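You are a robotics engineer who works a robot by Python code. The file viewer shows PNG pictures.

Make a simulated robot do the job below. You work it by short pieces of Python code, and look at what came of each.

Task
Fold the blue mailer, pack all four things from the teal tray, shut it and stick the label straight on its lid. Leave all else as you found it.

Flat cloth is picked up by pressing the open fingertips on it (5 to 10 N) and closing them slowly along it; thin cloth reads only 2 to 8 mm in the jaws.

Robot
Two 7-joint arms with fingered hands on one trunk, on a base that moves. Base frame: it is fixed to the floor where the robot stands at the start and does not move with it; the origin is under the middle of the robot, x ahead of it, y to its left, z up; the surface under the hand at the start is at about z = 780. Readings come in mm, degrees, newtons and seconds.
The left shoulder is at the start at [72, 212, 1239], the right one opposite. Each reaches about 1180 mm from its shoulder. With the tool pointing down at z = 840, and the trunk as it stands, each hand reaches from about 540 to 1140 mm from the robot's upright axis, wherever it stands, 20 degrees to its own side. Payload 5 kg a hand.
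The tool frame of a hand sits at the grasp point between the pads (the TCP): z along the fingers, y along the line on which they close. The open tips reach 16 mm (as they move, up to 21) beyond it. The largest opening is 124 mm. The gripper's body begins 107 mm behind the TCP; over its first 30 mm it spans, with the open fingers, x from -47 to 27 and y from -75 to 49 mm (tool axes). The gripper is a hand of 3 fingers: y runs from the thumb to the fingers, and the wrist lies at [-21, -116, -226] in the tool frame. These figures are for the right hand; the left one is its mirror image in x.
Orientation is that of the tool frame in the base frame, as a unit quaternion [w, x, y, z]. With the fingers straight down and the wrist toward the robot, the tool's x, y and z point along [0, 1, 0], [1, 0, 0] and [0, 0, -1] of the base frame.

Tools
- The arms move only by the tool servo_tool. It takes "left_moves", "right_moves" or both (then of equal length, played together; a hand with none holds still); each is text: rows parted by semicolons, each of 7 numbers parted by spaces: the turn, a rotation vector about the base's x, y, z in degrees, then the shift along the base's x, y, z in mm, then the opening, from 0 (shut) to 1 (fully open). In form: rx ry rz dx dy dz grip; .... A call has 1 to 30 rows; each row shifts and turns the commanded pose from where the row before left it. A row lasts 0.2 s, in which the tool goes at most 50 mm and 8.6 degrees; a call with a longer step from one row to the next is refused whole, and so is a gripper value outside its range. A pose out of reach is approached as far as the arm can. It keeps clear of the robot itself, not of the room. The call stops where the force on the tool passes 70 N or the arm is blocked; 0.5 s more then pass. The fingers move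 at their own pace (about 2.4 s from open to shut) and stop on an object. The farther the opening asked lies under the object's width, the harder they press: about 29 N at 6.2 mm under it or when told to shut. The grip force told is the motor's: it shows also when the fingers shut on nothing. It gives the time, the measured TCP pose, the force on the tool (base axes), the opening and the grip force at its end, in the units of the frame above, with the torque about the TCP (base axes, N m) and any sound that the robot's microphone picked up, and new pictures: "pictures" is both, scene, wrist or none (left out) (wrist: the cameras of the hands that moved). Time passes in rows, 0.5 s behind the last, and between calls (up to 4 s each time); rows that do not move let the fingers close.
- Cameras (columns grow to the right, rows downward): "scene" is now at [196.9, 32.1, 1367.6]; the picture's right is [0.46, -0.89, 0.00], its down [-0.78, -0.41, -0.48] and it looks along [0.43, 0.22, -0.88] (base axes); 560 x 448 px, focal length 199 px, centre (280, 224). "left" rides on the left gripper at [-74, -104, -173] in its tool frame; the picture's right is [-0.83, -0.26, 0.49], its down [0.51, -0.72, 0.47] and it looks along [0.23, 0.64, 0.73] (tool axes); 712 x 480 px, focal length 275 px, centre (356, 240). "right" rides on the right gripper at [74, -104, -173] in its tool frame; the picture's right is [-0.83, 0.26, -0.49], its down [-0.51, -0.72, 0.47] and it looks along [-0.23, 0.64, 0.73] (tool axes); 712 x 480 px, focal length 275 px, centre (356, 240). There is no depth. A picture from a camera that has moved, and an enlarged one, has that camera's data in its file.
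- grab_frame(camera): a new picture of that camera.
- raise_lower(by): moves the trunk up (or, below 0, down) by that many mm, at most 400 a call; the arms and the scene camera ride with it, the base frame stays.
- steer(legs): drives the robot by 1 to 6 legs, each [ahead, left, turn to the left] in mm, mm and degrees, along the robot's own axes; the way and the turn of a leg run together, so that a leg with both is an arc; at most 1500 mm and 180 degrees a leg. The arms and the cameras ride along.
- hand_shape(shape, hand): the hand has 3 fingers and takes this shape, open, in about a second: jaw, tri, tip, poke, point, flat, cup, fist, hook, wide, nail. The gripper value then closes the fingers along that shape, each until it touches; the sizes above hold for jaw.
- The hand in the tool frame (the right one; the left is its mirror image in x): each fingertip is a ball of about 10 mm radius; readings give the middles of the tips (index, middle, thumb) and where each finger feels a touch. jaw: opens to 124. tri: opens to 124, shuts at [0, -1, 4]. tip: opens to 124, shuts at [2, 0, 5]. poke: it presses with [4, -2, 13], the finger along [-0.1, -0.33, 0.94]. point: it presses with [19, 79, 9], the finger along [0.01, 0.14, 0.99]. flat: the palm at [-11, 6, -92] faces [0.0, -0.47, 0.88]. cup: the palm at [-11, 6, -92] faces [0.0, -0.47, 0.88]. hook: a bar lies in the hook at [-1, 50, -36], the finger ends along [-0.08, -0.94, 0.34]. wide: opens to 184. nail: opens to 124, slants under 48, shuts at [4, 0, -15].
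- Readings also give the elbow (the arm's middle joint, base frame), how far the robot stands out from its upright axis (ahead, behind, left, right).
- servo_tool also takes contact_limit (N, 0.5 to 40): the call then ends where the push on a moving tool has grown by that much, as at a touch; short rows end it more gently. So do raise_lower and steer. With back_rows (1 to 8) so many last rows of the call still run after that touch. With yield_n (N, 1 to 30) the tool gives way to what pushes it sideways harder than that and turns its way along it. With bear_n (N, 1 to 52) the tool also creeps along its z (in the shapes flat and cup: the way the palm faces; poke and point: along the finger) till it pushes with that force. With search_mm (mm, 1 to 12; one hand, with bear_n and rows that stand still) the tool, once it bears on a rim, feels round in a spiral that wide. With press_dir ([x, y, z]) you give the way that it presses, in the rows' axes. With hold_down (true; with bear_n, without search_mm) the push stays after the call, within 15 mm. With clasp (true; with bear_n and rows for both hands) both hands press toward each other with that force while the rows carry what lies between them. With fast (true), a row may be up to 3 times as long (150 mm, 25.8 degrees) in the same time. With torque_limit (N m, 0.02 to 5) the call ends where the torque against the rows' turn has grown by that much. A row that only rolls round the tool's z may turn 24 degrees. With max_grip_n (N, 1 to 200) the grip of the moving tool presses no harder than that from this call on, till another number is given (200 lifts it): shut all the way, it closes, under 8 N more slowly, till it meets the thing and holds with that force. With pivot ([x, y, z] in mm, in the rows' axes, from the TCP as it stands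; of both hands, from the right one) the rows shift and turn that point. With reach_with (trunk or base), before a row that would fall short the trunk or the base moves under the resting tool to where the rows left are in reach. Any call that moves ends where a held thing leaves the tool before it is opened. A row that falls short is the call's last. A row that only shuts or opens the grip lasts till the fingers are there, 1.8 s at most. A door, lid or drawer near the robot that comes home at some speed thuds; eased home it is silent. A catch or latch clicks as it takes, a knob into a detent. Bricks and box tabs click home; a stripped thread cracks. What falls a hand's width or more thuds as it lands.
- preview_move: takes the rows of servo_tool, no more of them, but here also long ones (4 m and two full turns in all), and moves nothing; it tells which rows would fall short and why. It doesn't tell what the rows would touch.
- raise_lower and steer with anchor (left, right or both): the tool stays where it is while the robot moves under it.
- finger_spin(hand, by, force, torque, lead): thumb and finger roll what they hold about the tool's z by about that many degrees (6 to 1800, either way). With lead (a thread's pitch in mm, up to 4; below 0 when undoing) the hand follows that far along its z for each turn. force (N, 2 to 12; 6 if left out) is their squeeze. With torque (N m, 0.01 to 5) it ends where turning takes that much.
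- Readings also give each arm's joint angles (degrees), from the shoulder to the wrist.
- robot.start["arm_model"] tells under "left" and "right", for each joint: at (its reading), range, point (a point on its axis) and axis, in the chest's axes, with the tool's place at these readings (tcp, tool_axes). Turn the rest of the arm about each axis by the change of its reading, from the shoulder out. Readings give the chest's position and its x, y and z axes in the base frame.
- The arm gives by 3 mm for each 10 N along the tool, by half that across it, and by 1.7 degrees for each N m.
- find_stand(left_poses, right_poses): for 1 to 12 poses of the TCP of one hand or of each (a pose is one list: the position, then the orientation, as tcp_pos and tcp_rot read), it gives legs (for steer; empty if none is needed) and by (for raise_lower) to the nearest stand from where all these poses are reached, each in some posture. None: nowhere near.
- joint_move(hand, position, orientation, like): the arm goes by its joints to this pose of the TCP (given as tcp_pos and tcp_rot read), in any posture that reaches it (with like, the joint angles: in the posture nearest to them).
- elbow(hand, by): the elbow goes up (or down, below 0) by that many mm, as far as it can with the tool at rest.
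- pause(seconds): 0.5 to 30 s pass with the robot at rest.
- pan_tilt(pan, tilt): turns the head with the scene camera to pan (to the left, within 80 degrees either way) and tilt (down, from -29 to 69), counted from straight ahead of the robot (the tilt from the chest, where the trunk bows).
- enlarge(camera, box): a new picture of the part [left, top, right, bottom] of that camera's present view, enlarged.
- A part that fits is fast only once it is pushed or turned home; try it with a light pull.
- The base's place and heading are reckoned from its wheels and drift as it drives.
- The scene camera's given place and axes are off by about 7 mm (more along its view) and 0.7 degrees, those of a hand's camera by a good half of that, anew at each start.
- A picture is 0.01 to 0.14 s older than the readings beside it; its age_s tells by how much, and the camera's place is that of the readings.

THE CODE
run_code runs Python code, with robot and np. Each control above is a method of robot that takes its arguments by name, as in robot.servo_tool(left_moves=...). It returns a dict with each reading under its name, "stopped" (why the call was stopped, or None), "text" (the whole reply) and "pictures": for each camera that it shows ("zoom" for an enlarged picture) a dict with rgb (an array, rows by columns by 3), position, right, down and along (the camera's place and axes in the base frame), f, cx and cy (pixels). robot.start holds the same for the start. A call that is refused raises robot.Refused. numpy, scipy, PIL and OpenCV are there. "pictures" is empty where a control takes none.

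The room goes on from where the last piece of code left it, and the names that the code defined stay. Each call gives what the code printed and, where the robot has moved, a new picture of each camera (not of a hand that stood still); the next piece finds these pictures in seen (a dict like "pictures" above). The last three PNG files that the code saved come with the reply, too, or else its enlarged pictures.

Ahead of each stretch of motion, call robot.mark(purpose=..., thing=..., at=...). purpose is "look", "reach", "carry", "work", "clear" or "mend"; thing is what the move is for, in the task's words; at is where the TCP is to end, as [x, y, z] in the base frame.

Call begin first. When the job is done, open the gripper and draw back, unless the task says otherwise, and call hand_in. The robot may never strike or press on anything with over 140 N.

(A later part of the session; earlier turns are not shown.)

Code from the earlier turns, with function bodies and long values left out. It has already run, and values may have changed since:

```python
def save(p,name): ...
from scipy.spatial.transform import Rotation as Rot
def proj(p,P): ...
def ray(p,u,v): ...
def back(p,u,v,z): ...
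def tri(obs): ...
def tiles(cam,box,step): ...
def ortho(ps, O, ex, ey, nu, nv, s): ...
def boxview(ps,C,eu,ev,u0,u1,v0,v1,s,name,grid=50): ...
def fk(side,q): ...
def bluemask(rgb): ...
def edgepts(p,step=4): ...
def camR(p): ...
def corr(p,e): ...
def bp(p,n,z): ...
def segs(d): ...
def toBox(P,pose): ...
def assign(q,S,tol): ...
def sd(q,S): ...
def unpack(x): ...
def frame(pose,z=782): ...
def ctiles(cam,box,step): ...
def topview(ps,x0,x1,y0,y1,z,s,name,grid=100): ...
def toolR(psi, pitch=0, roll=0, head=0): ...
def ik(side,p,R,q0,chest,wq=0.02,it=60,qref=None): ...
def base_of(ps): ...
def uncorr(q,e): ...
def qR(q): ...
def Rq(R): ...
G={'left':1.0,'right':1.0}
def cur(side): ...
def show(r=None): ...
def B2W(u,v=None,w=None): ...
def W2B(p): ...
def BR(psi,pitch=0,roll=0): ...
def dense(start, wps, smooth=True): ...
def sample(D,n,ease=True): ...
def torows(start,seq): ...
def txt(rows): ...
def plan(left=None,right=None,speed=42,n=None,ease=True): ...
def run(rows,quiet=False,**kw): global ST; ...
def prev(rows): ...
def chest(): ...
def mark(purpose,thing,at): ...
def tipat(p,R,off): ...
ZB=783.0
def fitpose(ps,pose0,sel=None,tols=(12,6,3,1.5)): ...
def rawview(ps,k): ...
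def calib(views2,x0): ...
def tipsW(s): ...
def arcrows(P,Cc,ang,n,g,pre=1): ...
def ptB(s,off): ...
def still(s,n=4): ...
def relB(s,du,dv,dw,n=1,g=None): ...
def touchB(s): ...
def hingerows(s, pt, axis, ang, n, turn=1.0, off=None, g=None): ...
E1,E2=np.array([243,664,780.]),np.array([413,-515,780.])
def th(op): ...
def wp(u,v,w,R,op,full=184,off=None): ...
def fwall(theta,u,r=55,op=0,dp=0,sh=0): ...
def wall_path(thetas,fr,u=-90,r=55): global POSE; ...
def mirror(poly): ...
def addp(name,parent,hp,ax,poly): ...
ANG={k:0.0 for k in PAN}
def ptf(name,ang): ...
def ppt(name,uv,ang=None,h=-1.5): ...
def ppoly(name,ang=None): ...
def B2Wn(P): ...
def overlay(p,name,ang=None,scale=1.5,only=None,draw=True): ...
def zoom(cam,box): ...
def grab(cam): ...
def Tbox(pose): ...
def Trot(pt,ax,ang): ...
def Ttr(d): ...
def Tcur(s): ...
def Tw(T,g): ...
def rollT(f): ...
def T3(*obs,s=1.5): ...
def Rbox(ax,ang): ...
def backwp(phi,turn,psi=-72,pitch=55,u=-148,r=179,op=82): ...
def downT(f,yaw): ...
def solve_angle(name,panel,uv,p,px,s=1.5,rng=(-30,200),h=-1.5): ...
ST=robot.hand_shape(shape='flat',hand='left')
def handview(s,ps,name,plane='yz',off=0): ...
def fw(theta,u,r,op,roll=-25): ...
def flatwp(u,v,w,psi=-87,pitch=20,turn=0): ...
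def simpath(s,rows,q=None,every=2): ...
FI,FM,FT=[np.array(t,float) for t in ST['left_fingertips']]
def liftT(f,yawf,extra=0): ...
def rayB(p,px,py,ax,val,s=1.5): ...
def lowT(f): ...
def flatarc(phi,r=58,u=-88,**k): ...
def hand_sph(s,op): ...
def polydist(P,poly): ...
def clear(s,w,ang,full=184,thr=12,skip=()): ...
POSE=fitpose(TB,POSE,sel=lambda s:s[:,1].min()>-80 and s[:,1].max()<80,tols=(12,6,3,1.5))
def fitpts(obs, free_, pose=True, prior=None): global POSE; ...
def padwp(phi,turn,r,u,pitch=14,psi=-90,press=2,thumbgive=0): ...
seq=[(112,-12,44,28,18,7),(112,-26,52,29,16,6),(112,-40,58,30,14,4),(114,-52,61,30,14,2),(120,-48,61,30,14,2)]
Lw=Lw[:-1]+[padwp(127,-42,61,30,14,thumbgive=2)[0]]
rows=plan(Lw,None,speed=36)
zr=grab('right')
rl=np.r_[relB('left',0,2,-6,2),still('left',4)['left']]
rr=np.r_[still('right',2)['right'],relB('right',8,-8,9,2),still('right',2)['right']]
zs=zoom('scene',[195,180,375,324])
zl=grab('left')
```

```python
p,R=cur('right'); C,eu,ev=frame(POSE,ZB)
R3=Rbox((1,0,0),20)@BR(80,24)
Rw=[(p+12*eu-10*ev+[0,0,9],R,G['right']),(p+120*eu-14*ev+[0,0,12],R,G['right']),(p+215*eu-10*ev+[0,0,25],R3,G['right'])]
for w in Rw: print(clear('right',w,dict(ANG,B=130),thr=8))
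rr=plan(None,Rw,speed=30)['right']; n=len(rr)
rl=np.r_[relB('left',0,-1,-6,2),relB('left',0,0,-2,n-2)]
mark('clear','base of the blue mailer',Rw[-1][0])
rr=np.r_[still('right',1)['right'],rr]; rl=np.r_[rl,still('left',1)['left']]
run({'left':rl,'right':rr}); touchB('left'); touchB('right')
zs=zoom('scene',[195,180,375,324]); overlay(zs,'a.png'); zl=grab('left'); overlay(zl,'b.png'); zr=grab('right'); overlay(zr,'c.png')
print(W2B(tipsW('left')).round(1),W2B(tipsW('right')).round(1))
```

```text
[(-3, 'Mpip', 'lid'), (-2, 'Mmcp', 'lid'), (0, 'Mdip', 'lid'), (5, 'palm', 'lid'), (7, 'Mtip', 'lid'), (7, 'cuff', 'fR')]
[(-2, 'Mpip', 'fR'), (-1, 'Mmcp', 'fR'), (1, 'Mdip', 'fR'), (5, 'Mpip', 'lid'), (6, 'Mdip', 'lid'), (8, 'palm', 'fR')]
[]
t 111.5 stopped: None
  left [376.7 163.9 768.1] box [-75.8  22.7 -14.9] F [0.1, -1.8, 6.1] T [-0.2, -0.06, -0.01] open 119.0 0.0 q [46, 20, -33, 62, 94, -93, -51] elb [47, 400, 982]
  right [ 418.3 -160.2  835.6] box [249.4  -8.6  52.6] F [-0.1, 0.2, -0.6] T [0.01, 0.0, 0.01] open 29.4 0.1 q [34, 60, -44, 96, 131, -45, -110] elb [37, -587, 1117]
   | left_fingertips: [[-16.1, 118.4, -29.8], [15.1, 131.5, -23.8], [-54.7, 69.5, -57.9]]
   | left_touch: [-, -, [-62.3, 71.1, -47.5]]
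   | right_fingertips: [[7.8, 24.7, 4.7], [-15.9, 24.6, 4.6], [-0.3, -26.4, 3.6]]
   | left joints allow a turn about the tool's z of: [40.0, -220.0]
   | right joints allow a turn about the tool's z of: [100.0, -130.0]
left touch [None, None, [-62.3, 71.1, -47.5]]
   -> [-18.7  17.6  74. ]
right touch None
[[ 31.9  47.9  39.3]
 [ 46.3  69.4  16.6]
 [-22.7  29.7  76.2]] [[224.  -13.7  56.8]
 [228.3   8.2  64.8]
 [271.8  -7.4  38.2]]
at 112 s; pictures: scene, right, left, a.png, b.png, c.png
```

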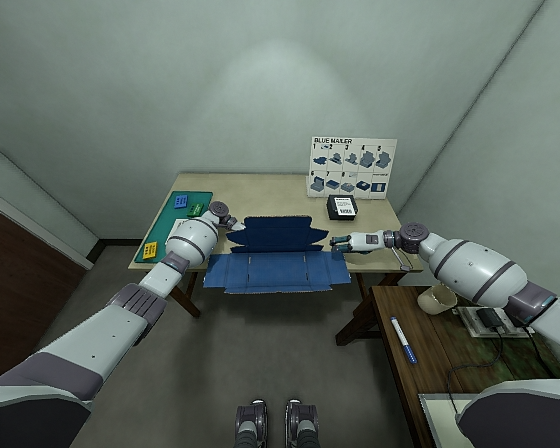

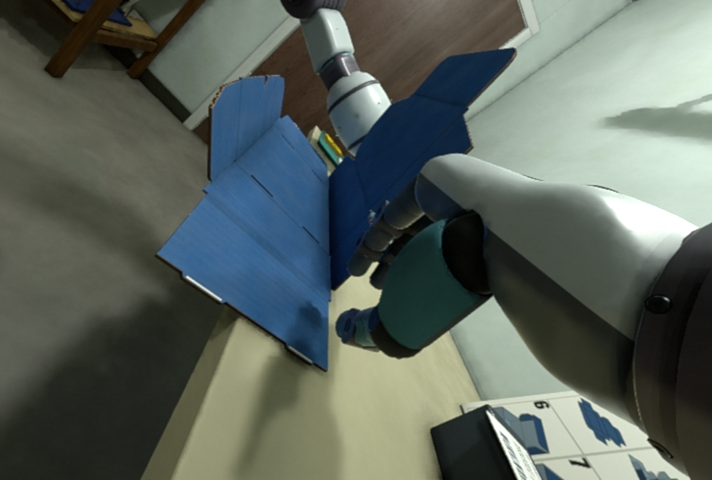

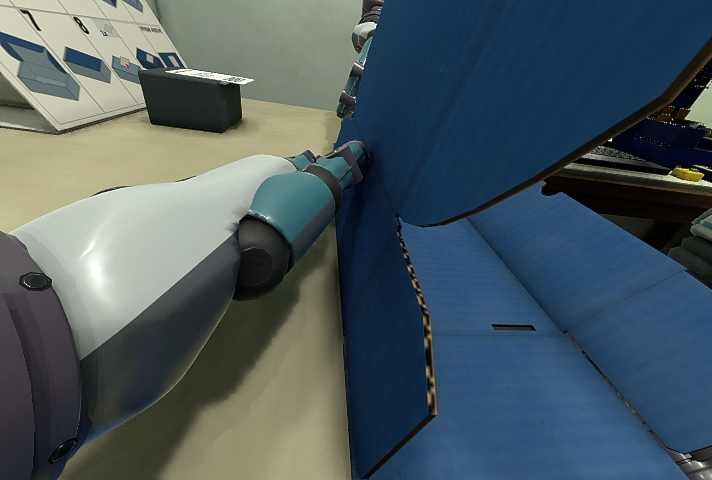

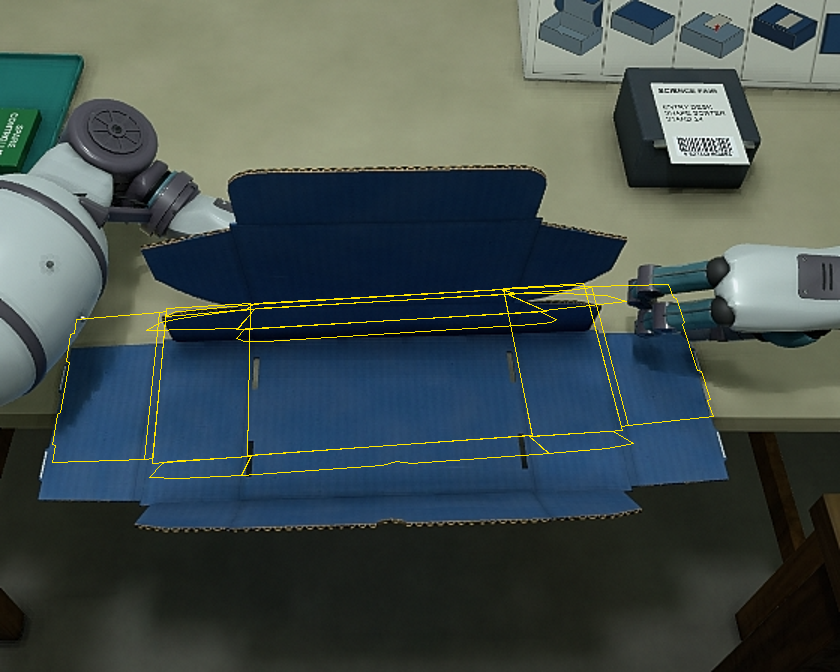

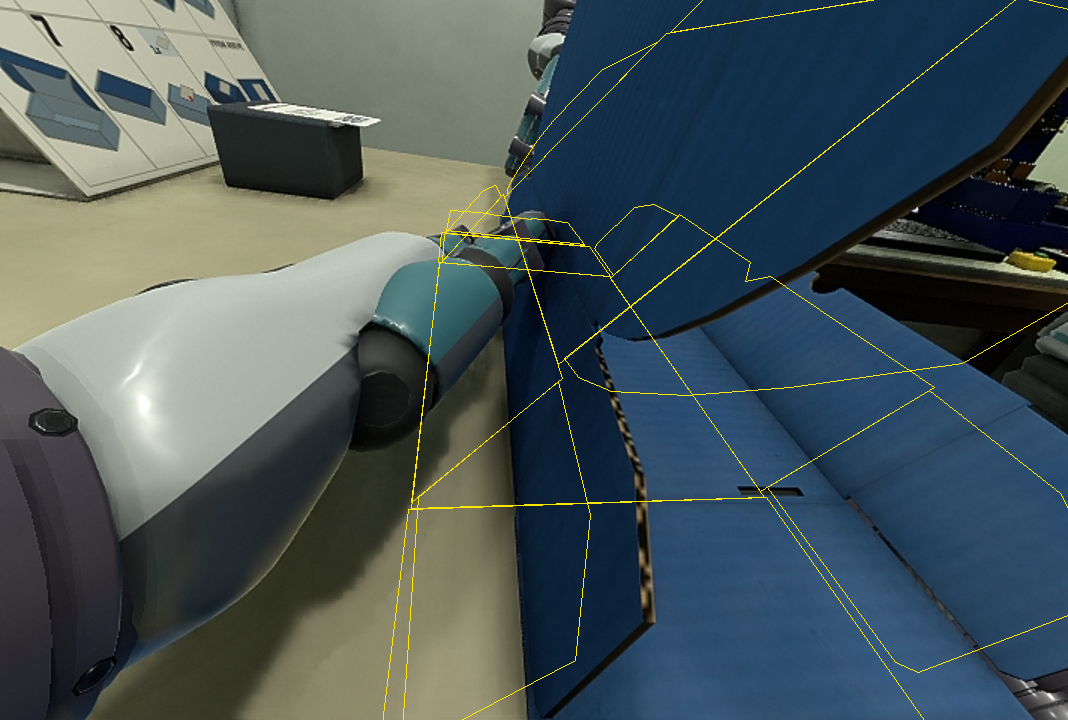

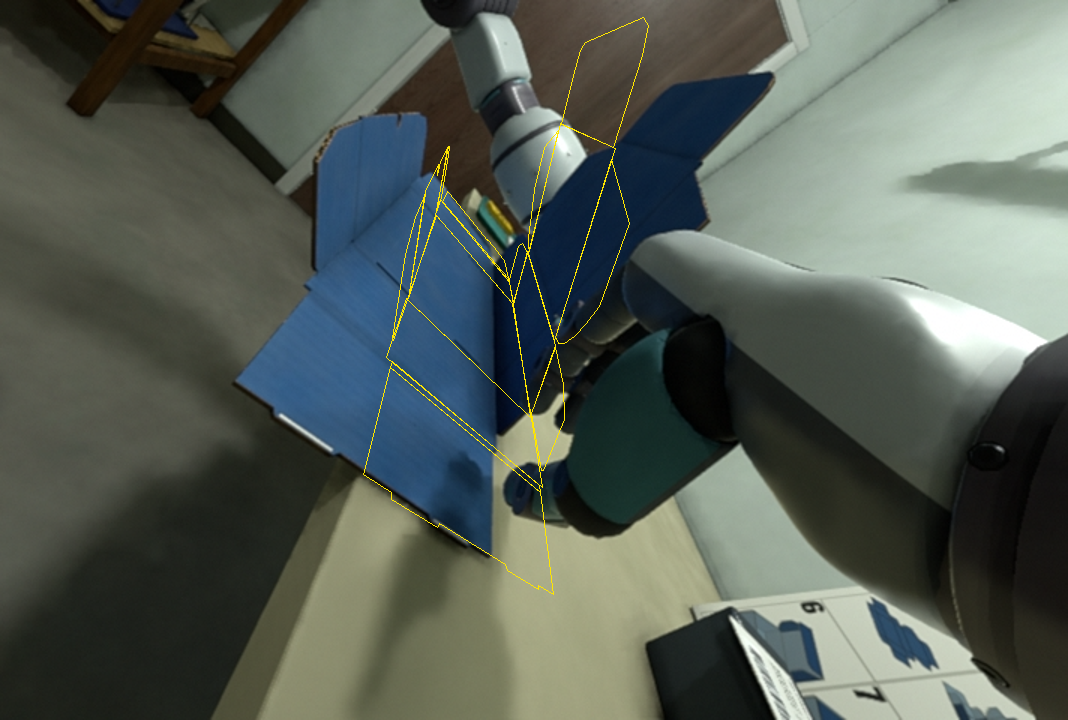

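```python
POSE=np.array([328,80,10.]); ANG['B']=108
fitpts([(zs,38,499,'iL',(-280.5,-70.4)),(zs,68,347,'iL',(-280.5,70.4)),(zs,728,480,'iR',(280.5,-70.4)),(zs,135,524,'eFL',(-189,-136)),(zs,641,510,'eFR',(189,-136)),
        (zs,142,248,'fL',(-177.6,272)),(zs,626,240,'fR',(177.6,272)),(zs,602,306,'eBR',(189,136)),(zl,648,622,'eBL',(-189,136)),(zr,234,383,'iR',(280.5,-70.4)),(zr,490,556,'iR',(280.5,70.4))],['B','F','lid'])
overlay(zs,'a.png'); overlay(zr,'b.png'); overlay(zl,'c.png')
print(W2B(tipsW('left')).round(1),ptB('left',ST['left_touch'][2]))
def edgev(): a,b=W2B(E1),W2B(E2); print('edge v',np.interp([-200,0,200],[a[0],b[0]],[a[1],b[1]]).round())
edgev()
for roll in (30,40,50):
    w=fw(ANG['F'],25,52,0,roll)
    print(roll,[(b,clear('right',w,dict(ANG,B=b),thr=3,skip=('F','base'))[:3]) for b in (135,142,150)])
    q=ST['right_joint angles']
    for th_ in (53,90,115,130,140):
        w=fw(th_,25,52,0,roll); w=(w[0]+(45*frame(POSE)[2] if th_>53 else 0),w[1],0)
        q,err,pts=ik('right',w[0],w[1],q if th_>53 else [10,30,-45,115,-30,-30,50],chest()); print('  ',th_,q.round(),round(err,1),pts[3].round(),pts[5].round(), 'low',round(min(W2B(w[0]+w[1]@o)[2]-r for n,o,r in hand_sph('right',0))))
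```

```text
pose [327.3  77.4  10.1] {'B': 101.2, 'F': 53.1, 'lid': 1.8} res [1.5 4.8 0.9 0.1 0.5 0.3 0.3 0.9 0.7 1.8 0.3]
[[ 29.9  94.1  39.3]
 [ 43.3 116.2  16.6]
 [-23.8  73.4  76.2]] [-19.20777428  61.41221875  74.01653226]
edge v [ 7.  0. -6.]
30 [(135, []), (142, [(-3, 'Imcp', 'tuck'), (1, 'Mmcp', 'tuck')]), (150, [(-24, 'palm', 'tuck'), (-13, 'Mpip', 'lid'), (-11, 'Ipip', 'lid')])]
   53 [-14.  27. -26. 125. -37. -14.  71.] 0.0 [-276. -432.  952.] [  46. -130.  904.] low 17
   90 [ 23.  42. -45. 125.  18. -55.  68.] 0.0 [  -3. -488.  985.] [ 210. -101. 1022.] low 33
   115 [ 37.  38. -47. 114.  47. -72.  66.] 0.1 [  83. -452. 1001.] [ 320.  -81. 1048.] low 21
   130 [ 43.  35. -48. 104.  60. -80.  65.] 0.0 [ 121. -421. 1006.] [ 389.  -69. 1040.] low 7
   140 [ 46.  32. -49.  96.  68. -85.  64.] 0.0 [ 143. -397. 1010.] [ 432.  -62. 1025.] low -3
40 [(135, []), (142, [(-1, 'Imcp', 'tuck')]), (150, [(-19, 'palm', 'tuck'), (-12, 'Ipip', 'lid'), (-12, 'Mpip', 'lid')])]
   53 [-13.  30. -25. 122. -29.  -3.  73.] 0.1 [-257. -451.  958.] [  66. -158.  884.] low 17
   90 [ 27.  49. -52. 123.  20. -40.  79.] 0.0 [  17. -526. 1027.] [ 215. -131.  997.] low 32
   115 [ 43.  47. -59. 114.  53. -53.  75.] 0.1 [ 103. -501. 1057.] [ 315. -114. 1025.] low 19
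   130 [ 49.  43. -61. 105.  70. -62.  71.] 0.0 [ 139. -473. 1061.] [ 378. -102. 1021.] low 5
   140 [ 52.  40. -62.  98.  78. -68.  70.] 0.0 [ 158. -450. 1059.] [ 418.  -95. 1008.] low -4
50 [(135, []), (142, [(2, 'Imcp', 'tuck'), (3, 'Imcp', 'lid')]), (150, [(-13, 'Ipip', 'lid'), (-12, 'palm', 'tuck'), (-9, 'Mpip', 'lid')])]
   53 [-10.  33. -25. 117. -21.   8.  75.] 0.0 [-232. -468.  961.] [  89. -180.  859.] low 16
   90 [ 30.  53. -58. 120.  17. -25.  90.] 0.1 [  28. -546. 1055.] [ 220. -157.  966.] low 30
   115 [ 53.  53. -74. 113.  56. -34.  83.] 0.0 [ 125. -529. 1110.] [ 307. -141.  998.] low 16
   130 [ 59.  49. -78. 106.  77. -42.  77.] 0.0 [ 160. -506. 1120.] [ 363. -131.  997.] low 3
   140 [ 61.  47. -78. 100.  88. -48.  73.] 0.1 [ 177. -486. 1117.] [ 400. -125.  989.] low -6
at 112 s; pictures: a.png, b.png, c.png
```

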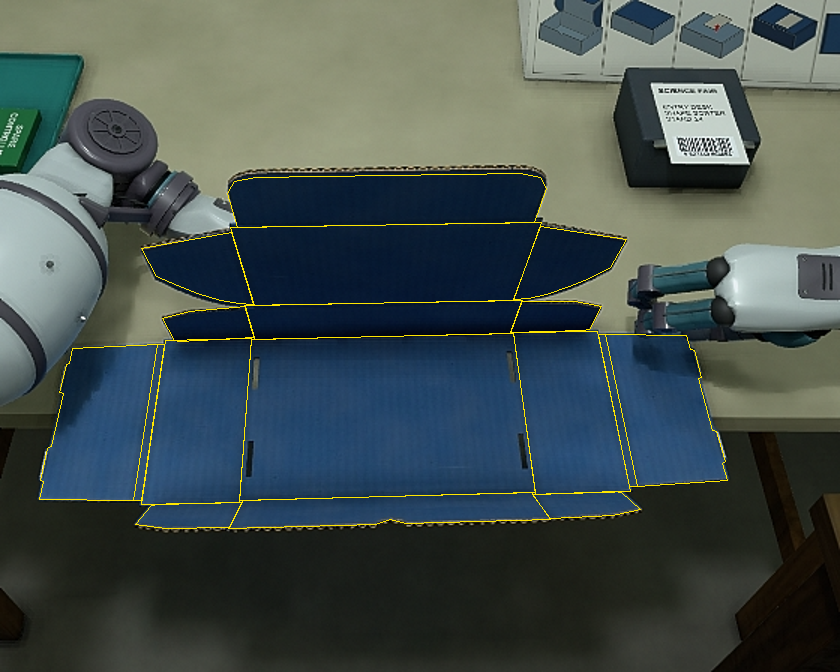

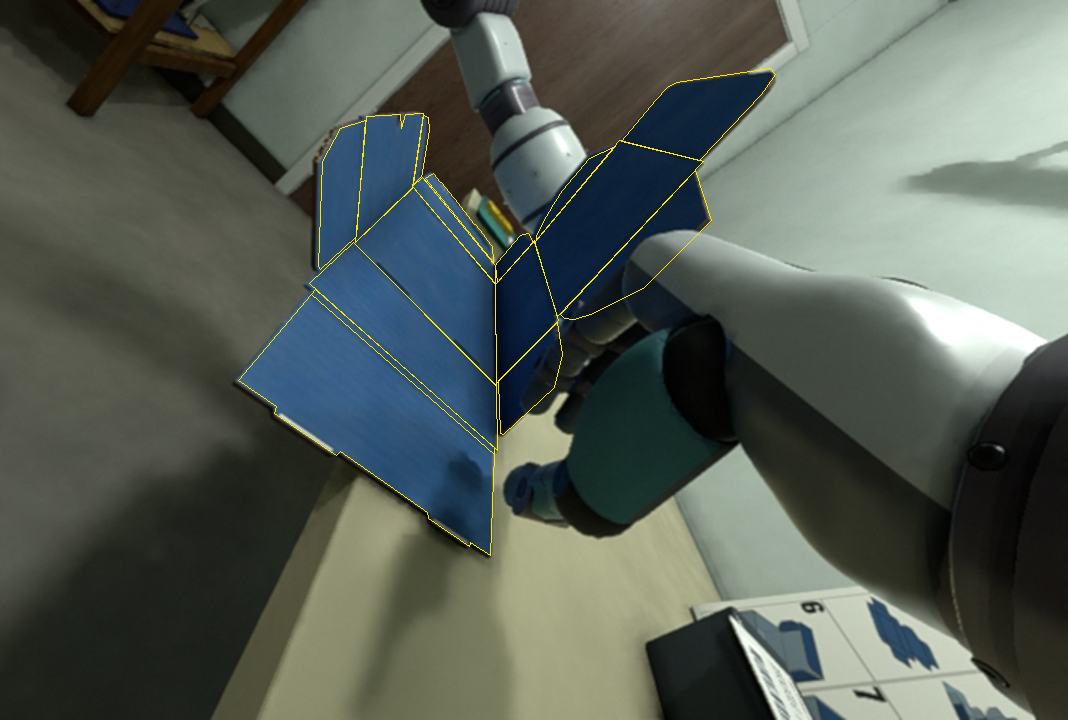

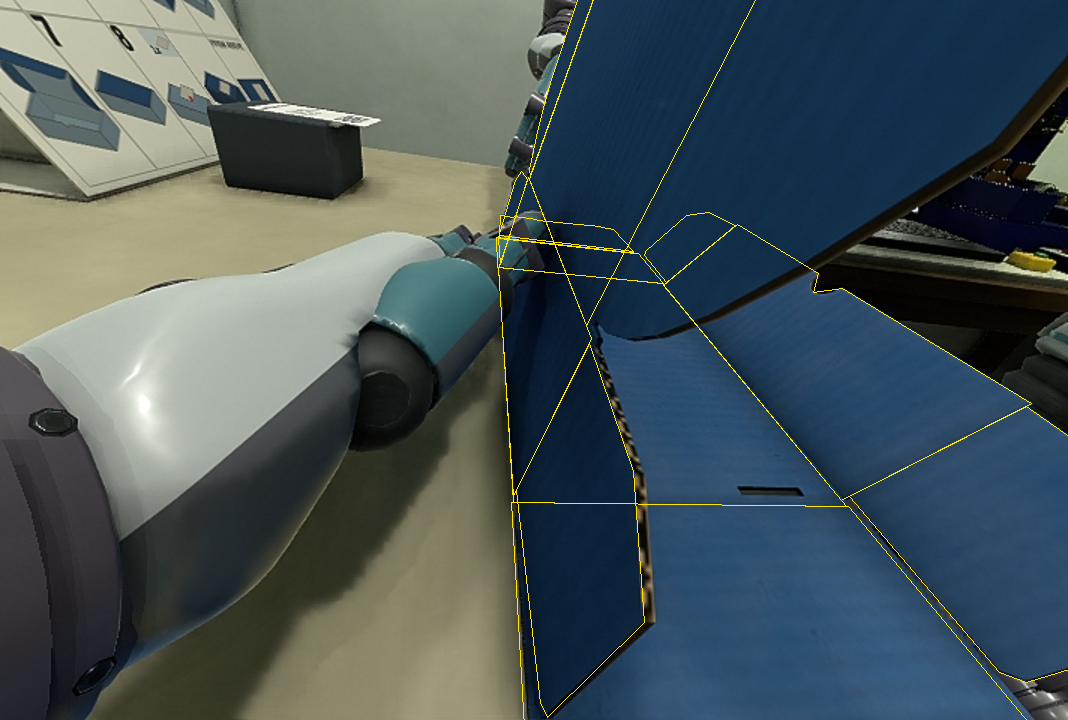

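```python
p,R=cur('right')
def back_off(w,d): return (w[0]-d*w[1][:,2],w[1],w[2])
Wp=fw(53,22,52,44,30)
Rw=[(B2W(240,-60,105),BR(68,12,5),36/184),(B2W(160,-135,125),BR(35,10,18),44/184),back_off(Wp,55),Wp]
rows=plan(None,Rw); simpath('right',rows['right'],every=2); prev(rows)
def pathclear(s,rows,ang,full=184,thr=6,skip=()):
    p,R=cur(s)
    for i,r in enumerate(rows):
        p=p+r[3:6]; R=Rot.from_rotvec(np.radians(r[:3])).as_matrix()@R
        c=clear(s,(p,R,r[6]),ang,full,thr,skip)
        if c: print('  row',i,c[:4])
pathclear('right',rows['right'],ANG)
```

```text
0 [35, 63, -47, 100, 129, -42, -104] 0.0 elb [37, -599, 1136] wr [385, -364, 995]
2 [42, 70, -58, 109, 121, -35, -81] 0.0 elb [38, -625, 1194] wr [349, -350, 1040]
4 [50, 75, -66, 117, 109, -35, -54] 0.0 elb [36, -639, 1234] wr [318, -334, 1080]
6 [50, 78, -70, 125, 93, -25, -27] 0.0 elb [23, -647, 1250] wr [263, -313, 1085]
8 [46, 79, -70, 133, 59, -21, 17] 0.0 elb [12, -651, 1250] wr [205, -286, 1090]
10 [28, 76, -58, 137, 17, -22, 58] 0.0 elb [-12, -648, 1211] wr [148, -261, 1068]
12 [5, 65, -42, 137, -16, -26, 79] 0.0 elb [-78, -624, 1122] wr [93, -228, 1020]
14 [-10, 47, -33, 135, -39, -24, 86] 0.1 elb [-193, -554, 1026] wr [42, -183, 967]
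16 [-12, 33, -30, 128, -50, -19, 87] 0.0 elb [-247, -473, 969] wr [38, -138, 916]
17 [-11, 32, -31, 125, -50, -18, 87] 0.0 elb [-242, -460, 959] wr [45, -127, 904]
18 rows: every row is in reach
right fingertips at the last pose, as now bent (base frame): [[240.0, 49.0, 842.0], [251.0, 30.0, 833.0], [204.0, 35.0, 809.0]]
at 112 s; pictures: scene
```

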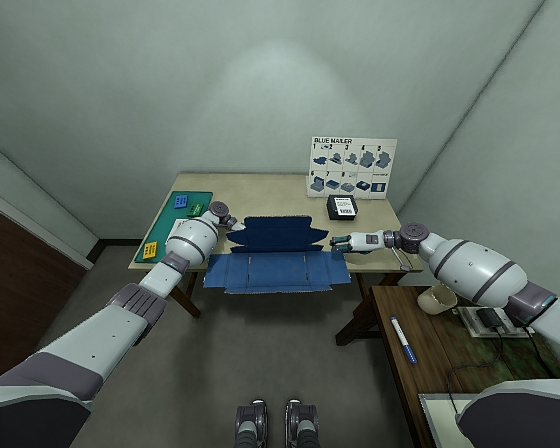

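```python
z1=zoom('left',[540,20,712,220]); overlay(z1,'a.png',draw=False)
z2=zoom('scene',[360,270,560,448]); overlay(z2,'b.png',draw=False)
print(z1['position'])
for P in [(-242,-460,959),(-242,-460,700),(-100,-500,700),(-300,-600,700),(-300,-600,900),(-450,-600,700)]: print(P,(proj(z1,np.array(P,float))*1.5).round(),(proj(z2,np.array(P,float))*1.5).round())
```

```text
[385.15260225 313.16704907 919.90253575]
(-242, -460, 959) [865. 234.] [1073. 1431.]
(-242, -460, 700) [616. 609.] [ 509. 1015.]
(-100, -500, 700) [415. 560.] [473. 682.]
(-300, -600, 700) [583. 558.] [ 835. 1266.]
(-300, -600, 900) [733. 317.] [1469. 1741.]
(-450, -600, 700) [745. 586.] [1110. 1984.]
at 112 s; pictures: a.png, b.png
```

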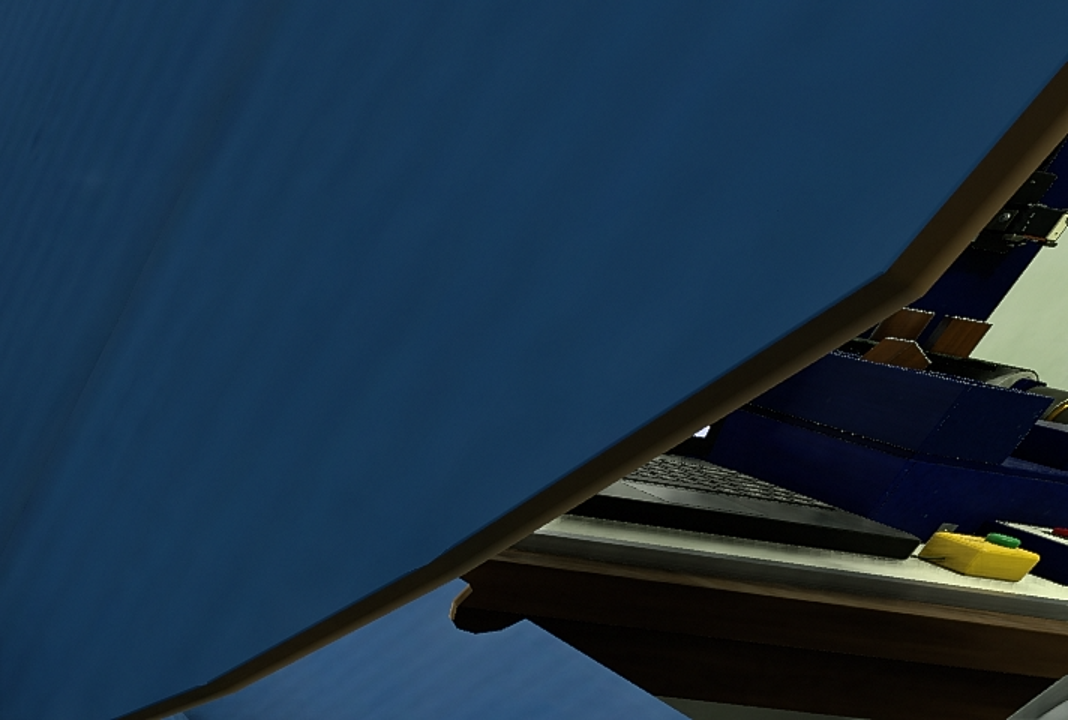

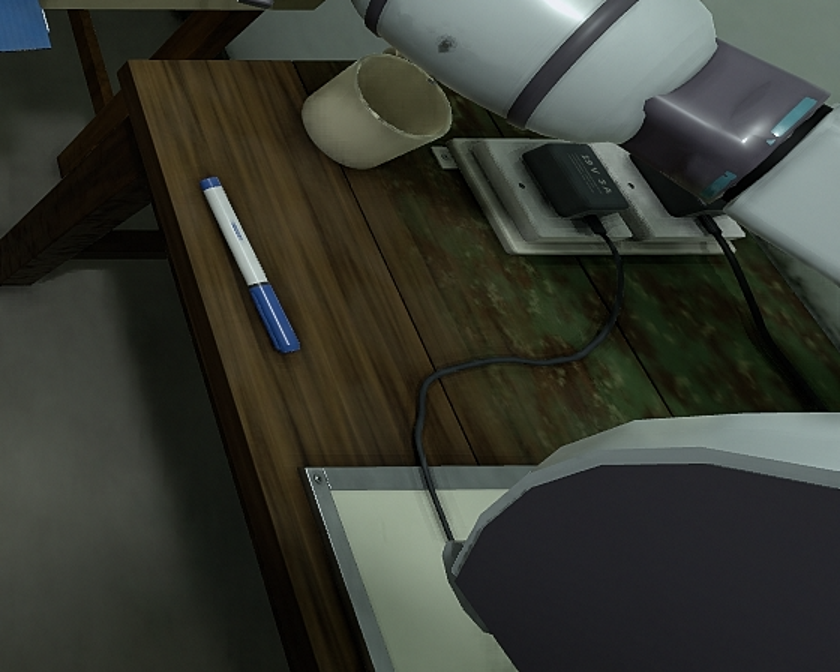

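```python
best=[]
for zt in (700,720,740,760,780):
    a=back(z2,128/1.5,60/1.5,zt); b=back(z2,290/1.5,600/1.5,zt)
    d=(b-a)/np.linalg.norm(b-a)
    c=back(z1,760/1.5,592/1.5,zt)
    print(zt,a.round(),d.round(2),'left-cam edge pt',c.round(),'off line',round(float(np.cross(d,c-a)[2])))
for zt in (745,765):
    print(zt,[back(z1,u/1.5,v/1.5,zt).round().tolist() for u,v in [(912,558),(600,512),(1020,582),(950,535),(705,455)]])
```

```text
700 [ 347. -324.  700.] [-0.99 -0.13  0.  ] left-cam edge pt [-455. -588.  700.] off line 157
720 [ 337. -315.  720.] [-0.99 -0.13  0.  ] left-cam edge pt [-379. -506.  720.] off line 95
740 [ 328. -306.  740.] [-0.99 -0.13  0.  ] left-cam edge pt [-302. -424.  740.] off line 34
760 [ 318. -298.  760.] [-0.99 -0.13  0.  ] left-cam edge pt [-226. -342.  760.] off line -27
780 [ 308. -289.  780.] [-0.99 -0.13  0.  ] left-cam edge pt [-149. -260.  780.] off line -89
745 [[-581.0, -612.0, 745.0], [-275.0, -579.0, 745.0], [-658.0, -590.0, 745.0], [-751.0, -759.0, 745.0], [-678.0, -1015.0, 745.0]]
765 [[-470.0, -506.0, 765.0], [-200.0, -477.0, 765.0], [-538.0, -486.0, 765.0], [-621.0, -636.0, 765.0], [-556.0, -863.0, 765.0]]
at 112 s; pictures: none, as the robot has not moved
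```

```python
mark('mend','front wall of the blue mailer',Wp[0])
run(rows); touchB('right'); touchB('left'); print(W2B(tipsW('right')).round(1))
zs=zoom('scene',[195,190,375,334]); overlay(zs,'a.png'); zr=grab('right'); overlay(zr,'c.png')
```

```text
t 115.7 stopped: None
  left [374.8 164.9 769.6] box [-77.8  62.1 -13.4] F [-0.6, -0.2, 8.6] T [-0.48, -0.12, 0.04] open 119.0 0.0 q [46, 20, -33, 62, 94, -94, -52] elb [45, 400, 982]
  right [223.2  37.7 826.3] box [  20.9 -109.5   43.3] F [0.4, -0.2, -0.6] T [0.01, -0.04, -0.02] open 43.3 0.0 q [-11, 32, -31, 125, -51, -18, 89] elb [-240, -464, 961]
   | left_fingertips: [[-16.1, 118.4, -29.8], [15.1, 131.5, -23.8], [-51.4, 69.6, -57.7]]
   | left_touch: [-, -, [-60.8, 72.9, -47.7]]
   | right_fingertips: [[8.9, 30.8, 4.7], [-15.2, 33.0, 4.8], [0.2, -33.3, 3.8]]
   | right joints allow a turn about the tool's z of: [60.0, -280.0]
right touch None
left touch [None, None, [-60.8, 72.9, -47.7]]
   -> [-19.9  61.4  75.6]
[[  10.7  -85.2   62.2]
 [  31.5  -76.    53.8]
 [  18.9 -134.1   20.7]]
at 116 s; pictures: scene, right, a.png, c.png
```

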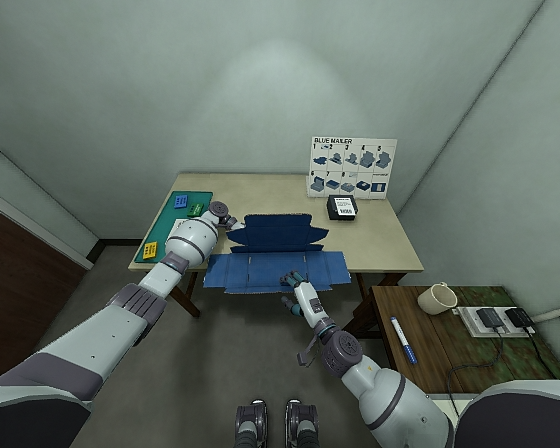

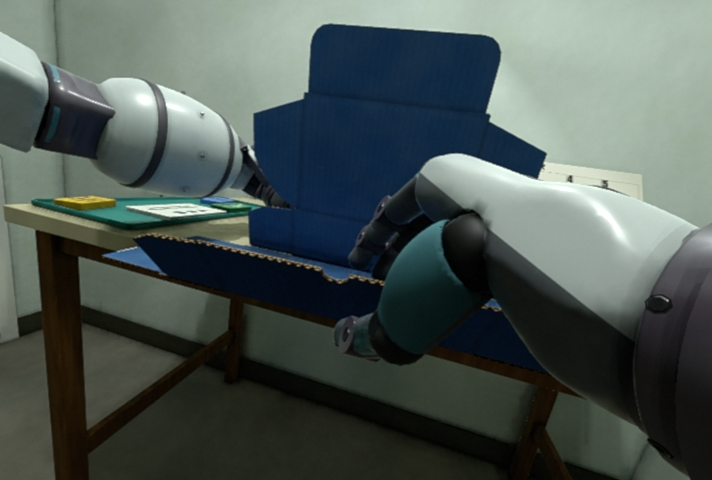

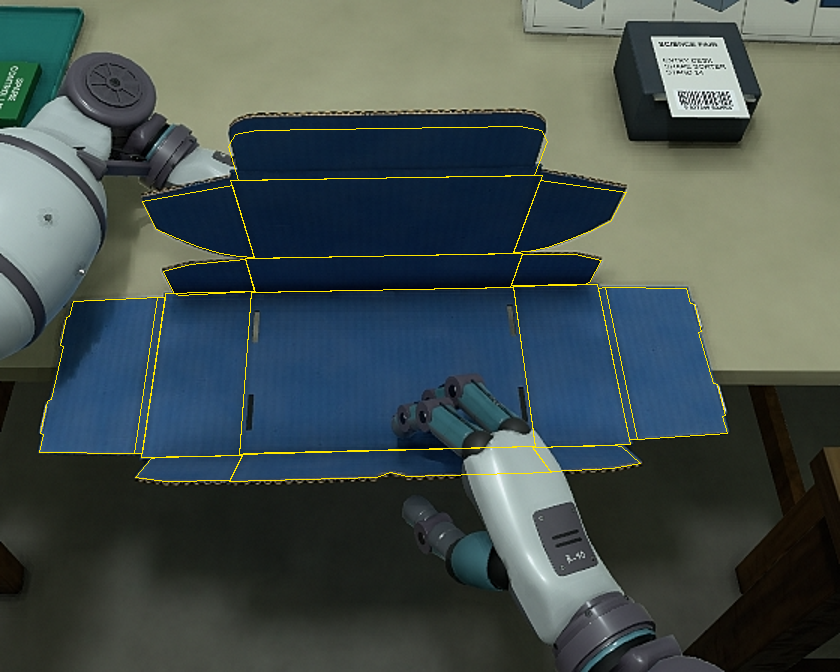

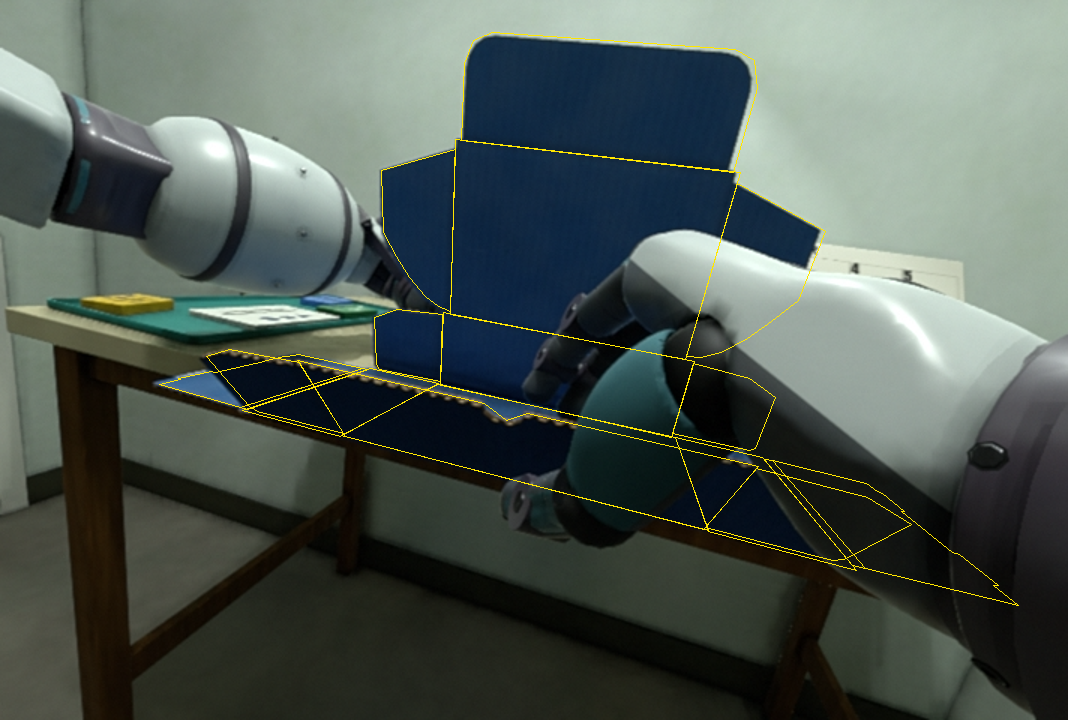

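```python
mark('work','back wall of the blue mailer',cur('right')[0]+55*frame(POSE)[2])
run({'right':relB('right',0,0,0,1,g=0)}); touchB('right')
POSE_C=POSE.copy(); HB=np.linalg.inv(Tbox(POSE_C))@Tcur('right')
def shifted(d,dth=0):
    t=np.radians(POSE_C[2]); return POSE_C+np.array([d*np.cos(t),d*np.sin(t),dth])
Lseq=[];Rseq=[]
for d,phi,turn,r_,tg in [(4,101,-48,54,3),(12,101,-58,58,3),(22,102,-64,60,2),(32,108,-60,61,2),(42,118,-51,61,2),(50,129,-40,61,2),(55,137,-32,61,2),(57,142,-27,61,2)]:
    POSE=shifted(d,-1.6*d/57)
    w,ds=padwp(phi,turn,r_,25,14,thumbgive=tg); Lseq.append(w); Rseq.append(Tw(Tbox(POSE)@Ttr([0,0,1])@HB,0)); print(ds,(w[0]+w[1]@FI).round(),(w[0]+w[1]@FT).round())
print(tipsW('left').round())
rows={'left':torows(cur('left'),Lseq),'right':torows(cur('right'),Rseq)}
def subdiv(rows,k): return np.repeat(np.c_[rows[:,:6]/k,rows[:,6]],k,axis=0)
rows={s:np.r_[subdiv(r,2),still(s,2)[s]] for s,r in rows.items()}
print(np.abs(rows['left'][:,:6]).max(0)); prev(rows)
```

```text
t 117.8 stopped: None
  left [375.4 163.2 769.2] box [-76.   62.4 -13.8] F [-0.9, -1.6, 7.3] T [-0.28, -0.05, 0.0] open 119.0 0.2 q [46, 20, -33, 62, 94, -94, -52] elb [45, 400, 982]
  right [223.3  37.5 826.1] box [  21.1 -109.4   43.1] F [-0.6, -0.2, -0.2] T [0.0, -0.03, -0.05] open 0.1 28.9 q [-11, 32, -32, 125, -51, -18, 89] elb [-240, -464, 961]
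   | left_mean force: [-0.34, -0.11, 8.3]
   | left_fingertips: [[-16.1, 118.4, -29.8], [15.1, 131.5, -23.8], [-51.5, 68.8, -57.3]]
   | left_touch: [-, -, [-60.5, 72.3, -47.6]]
   | right_mean force: [-0.03, 0.15, 0.1]
   | right_fingertips: [[9.6, 5.6, 5.7], [-16.2, 7.3, 5.5], [-0.4, -12.1, 4.0]]
   | right_touch: [[9.0, -0.5, 4.8], [-14.7, -0.6, 5.5], [0.6, -4.0, 3.2]]
   | right joints allow a turn about the tool's z of: [60.0, -280.0]
right touch [[9.0, -0.5, 4.8], [-14.7, -0.6, 5.5], [0.6, -4.0, 3.2]]
   -> [  10.9 -110.1   43.1]
   -> [  31.  -102.5   33.1]
   -> [  19.  -111.1   38.7]
[ 5. 20.  0.] [413.  67. 837.] [392. 118. 874.]
[0. 9. 1.] [415.  67. 840.] [400. 119. 878.]
[0. 5. 5.] [423.  68. 842.] [413. 121. 880.]
[0. 4. 6.] [427.  69. 842.] [414. 121. 880.]
[0. 4. 7.] [426.  68. 839.] [408. 120. 876.]
[0. 4. 7.] [424.  68. 834.] [399. 119. 868.]
[0. 4. 7.] [422.  68. 829.] [392. 118. 860.]
[0. 4. 7.] [420.  68. 825.] [387. 117. 855.]
[[424.  64. 824.]
 [448.  55. 802.]
 [396. 115. 858.]]
[0.85564862 5.43545273 1.23507507 6.19145317 1.92062769 8.70337114]
18 rows: every row is in reach
left fingertips at the last pose, as now bent (base frame): [[420.0, 67.0, 820.0], [448.0, 58.0, 803.0], [387.0, 117.0, 851.0]]
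right fingertips at the last pose, as now bent (base frame): [[278.0, 63.0, 833.0], [291.0, 41.0, 823.0], [269.0, 51.0, 820.0]]
at 118 s; pictures: scene, right
```

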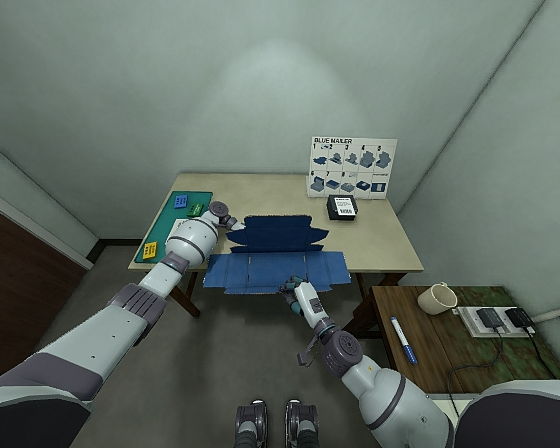

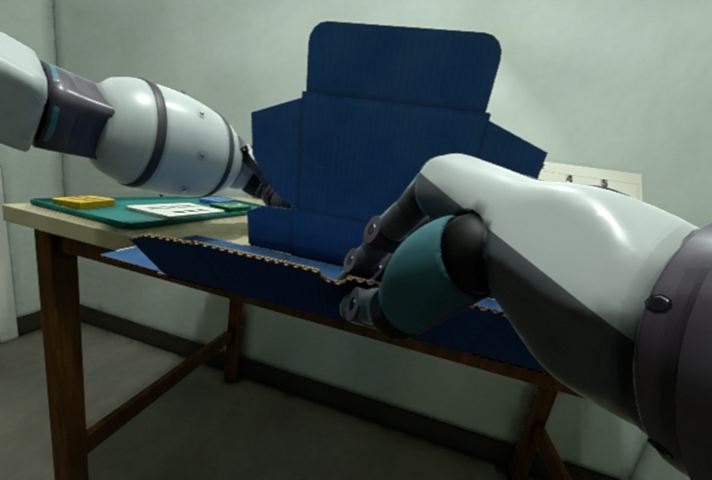

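```python
rows={'left':torows(cur('left'),Lseq[1:]),'right':torows(cur('right'),Rseq[1:])}
rows={s:np.r_[subdiv(r[:1],3),subdiv(r[1:],2),still(s,2)[s]] for s,r in rows.items()}
run(rows); touchB('left'); touchB('right')
ANG['B']=140
zs=zoom('scene',[195,190,375,334]); overlay(zs,'a.png'); zr=grab('right'); overlay(zr,'c.png'); zl=grab('left'); overlay(zl,'b.png')
```

```text
t 121.8 stopped: None
  left [390.2 171.5 765.6] box [-82.2  19.1 -17.4] F [4.0, -1.4, 2.8] T [-0.29, 0.13, 0.38] open 119.0 0.2 q [45, 22, -34, 68, 90, -88, -59] elb [39, 412, 984]
  right [275.2  49.6 830.4] box [  21.4 -112.6   47.4] F [-6.1, -0.6, 7.8] T [0.07, 0.09, -0.03] open 0.1 29.2 q [-3, 32, -35, 122, -45, -22, 87] elb [-185, -457, 944]
   | left_mean force: [3.36, -0.08, 3.44]
   | left_fingertips: [[-15.8, 119.3, -30.7], [15.1, 131.5, -23.8], [-51.5, 68.8, -57.3]]
   | left_touch: [[-18.5, 116.9, -24.1], -, -]
   | right_mean force: [-6.58, -1.43, 8.02]
   | right_fingertips: [[9.6, 5.6, 5.7], [-16.6, 4.6, 4.0], [1.0, -11.1, 2.7]]
   | right_touch: [[9.5, -0.3, 4.8], [-15.4, -1.9, 3.1], [-0.1, -4.3, 3.7]]
   | left joints allow a turn about the tool's z of: [110.0, -230.0]
   | right joints allow a turn about the tool's z of: [60.0, -280.0]
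left touch [[-18.5, 116.9, -24.1], None, None]
   -> [25.8 27.1 36.1]
right touch [[9.5, -0.3, 4.8], [-15.4, -1.9, 3.1], [-0.1, -4.3, 3.7]]
   -> [  10.8 -113.2   47.8]
   -> [  33.2 -107.9   37.9]
   -> [  19.6 -114.1   42.2]
at 122 s; pictures: scene, right, left, a.png, c.png, b.png
```

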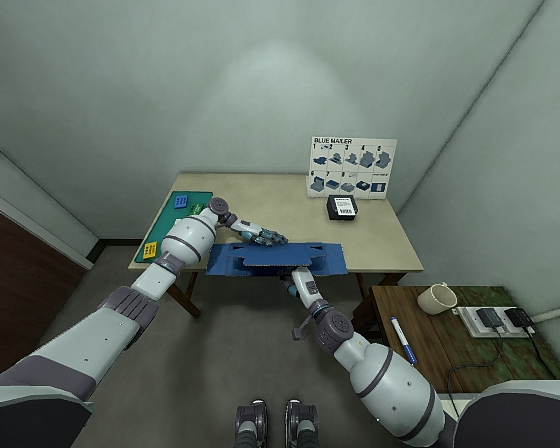

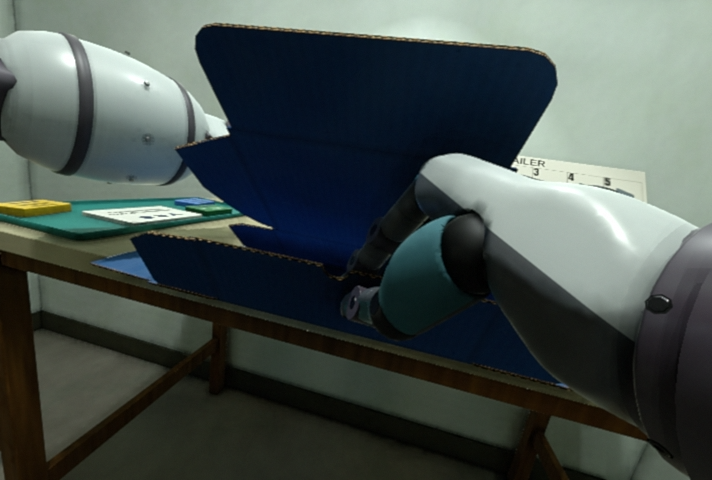

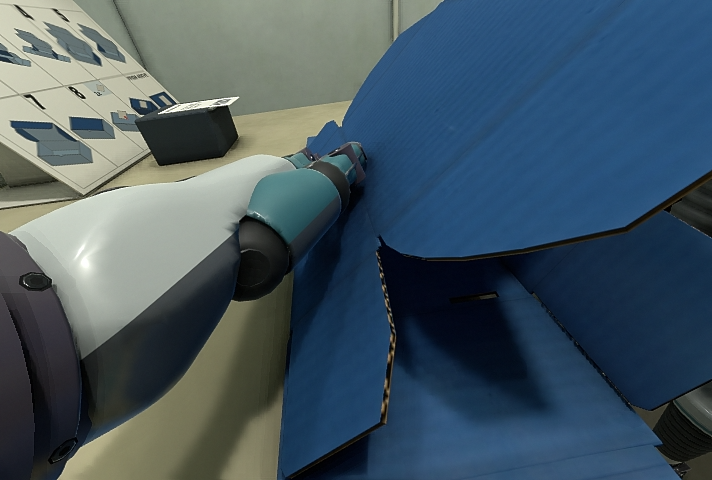

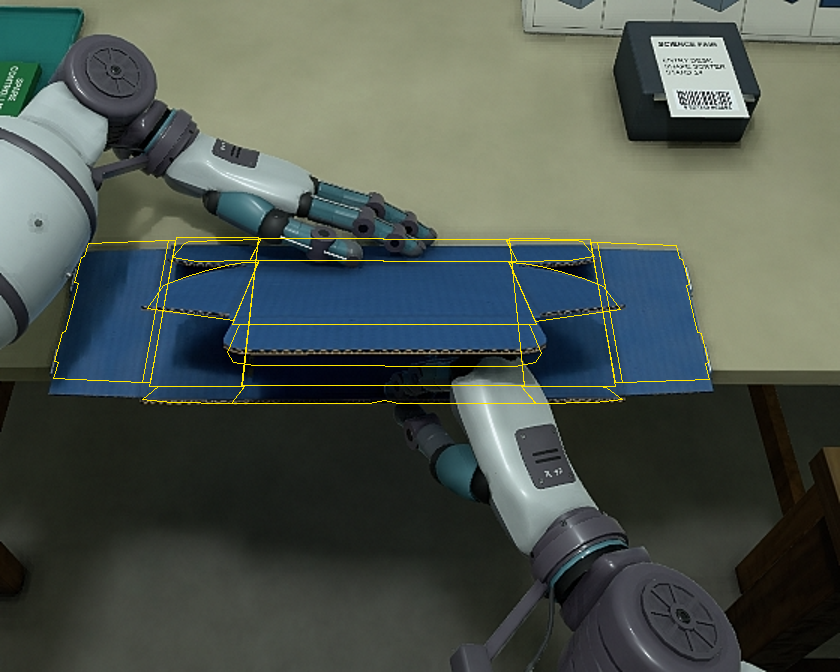

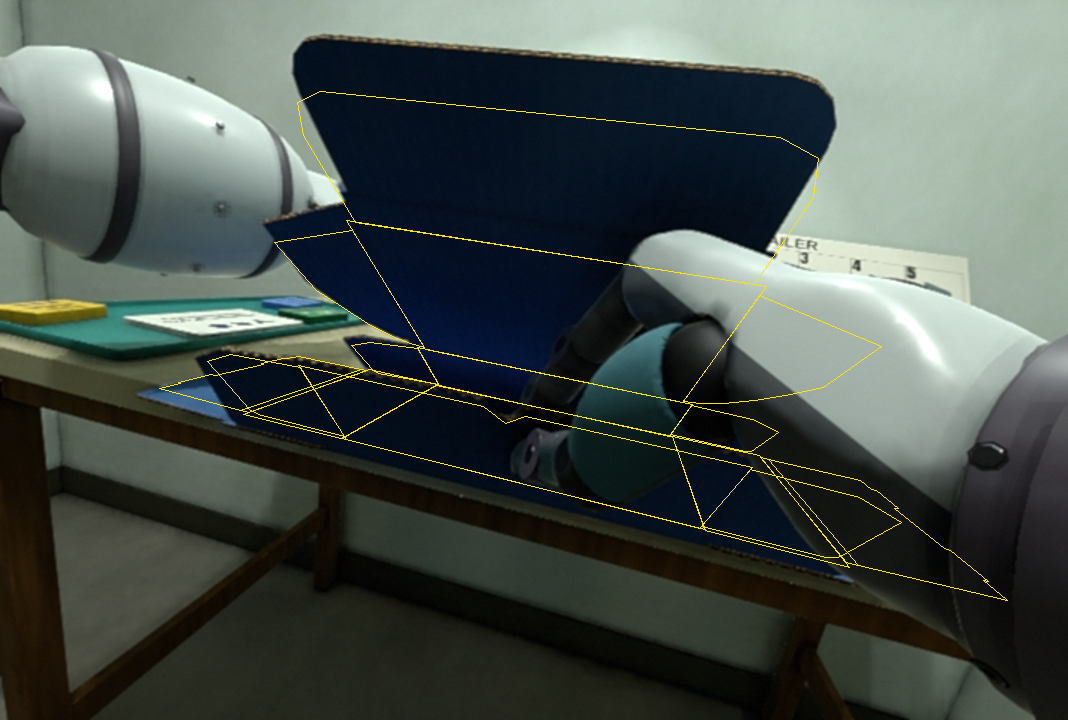

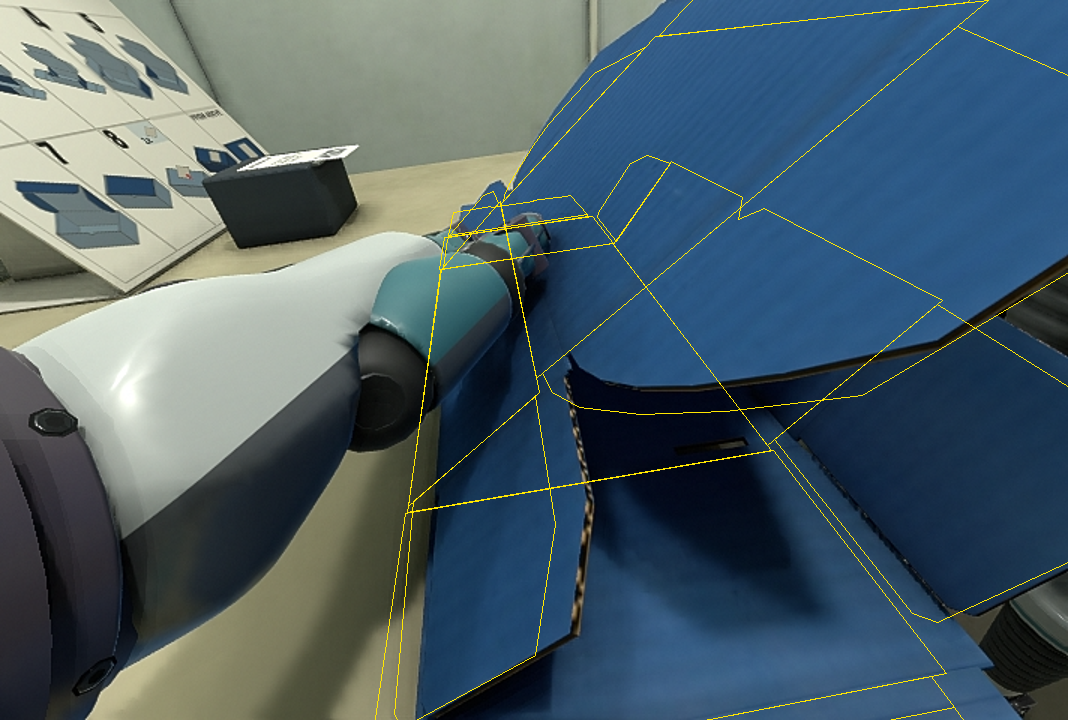

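```python
ANG['B']=134; ANG['F']=60
fitpts([(zs,49,394,'iL',(-280.5,-70.4)),(zs,712,392,'iR',(280.5,-70.4)),(zs,680,249,'iR',(280.5,70.4)),(zs,141,306,'fL',(-177.6,272)),(zs,625,305,'fR',(177.6,272)),(zl,576,634,'eBL',(-189,136)),(zr,137,395,'iL',(-280.5,-70.4)),(zr,265,221,'fL',(-177.6,272)),(zr,197,357,'eFL',(-189,-136))],['B','F','lid'])
for b in (142,146,150): print(b,clear('right',(*cur('right'),0),dict(ANG,B=b),thr=10,skip=('F','base'))[:3])
```

```text
pose [370.   85.6   8.9] {'B': 132.3, 'F': 61.9, 'lid': 7.3} res [1.7 0.6 6.2 2.2 0.9 1.4 1.5 3.5 1. ]
142 [(-14, 'palm', 'tuck'), (-8, 'Ipip', 'lid'), (-7, 'Mpip', 'lid')]
146 [(-28, 'palm', 'tuck'), (-7, 'Mpip', 'lid'), (-5, 'Ipip', 'lid')]
150 [(-13, 'palm2', 'tuck'), (-10, 'palm', 'tuck'), (-8, 'Idip', 'lid')]
at 122 s; pictures: none, as the robot has not moved
```

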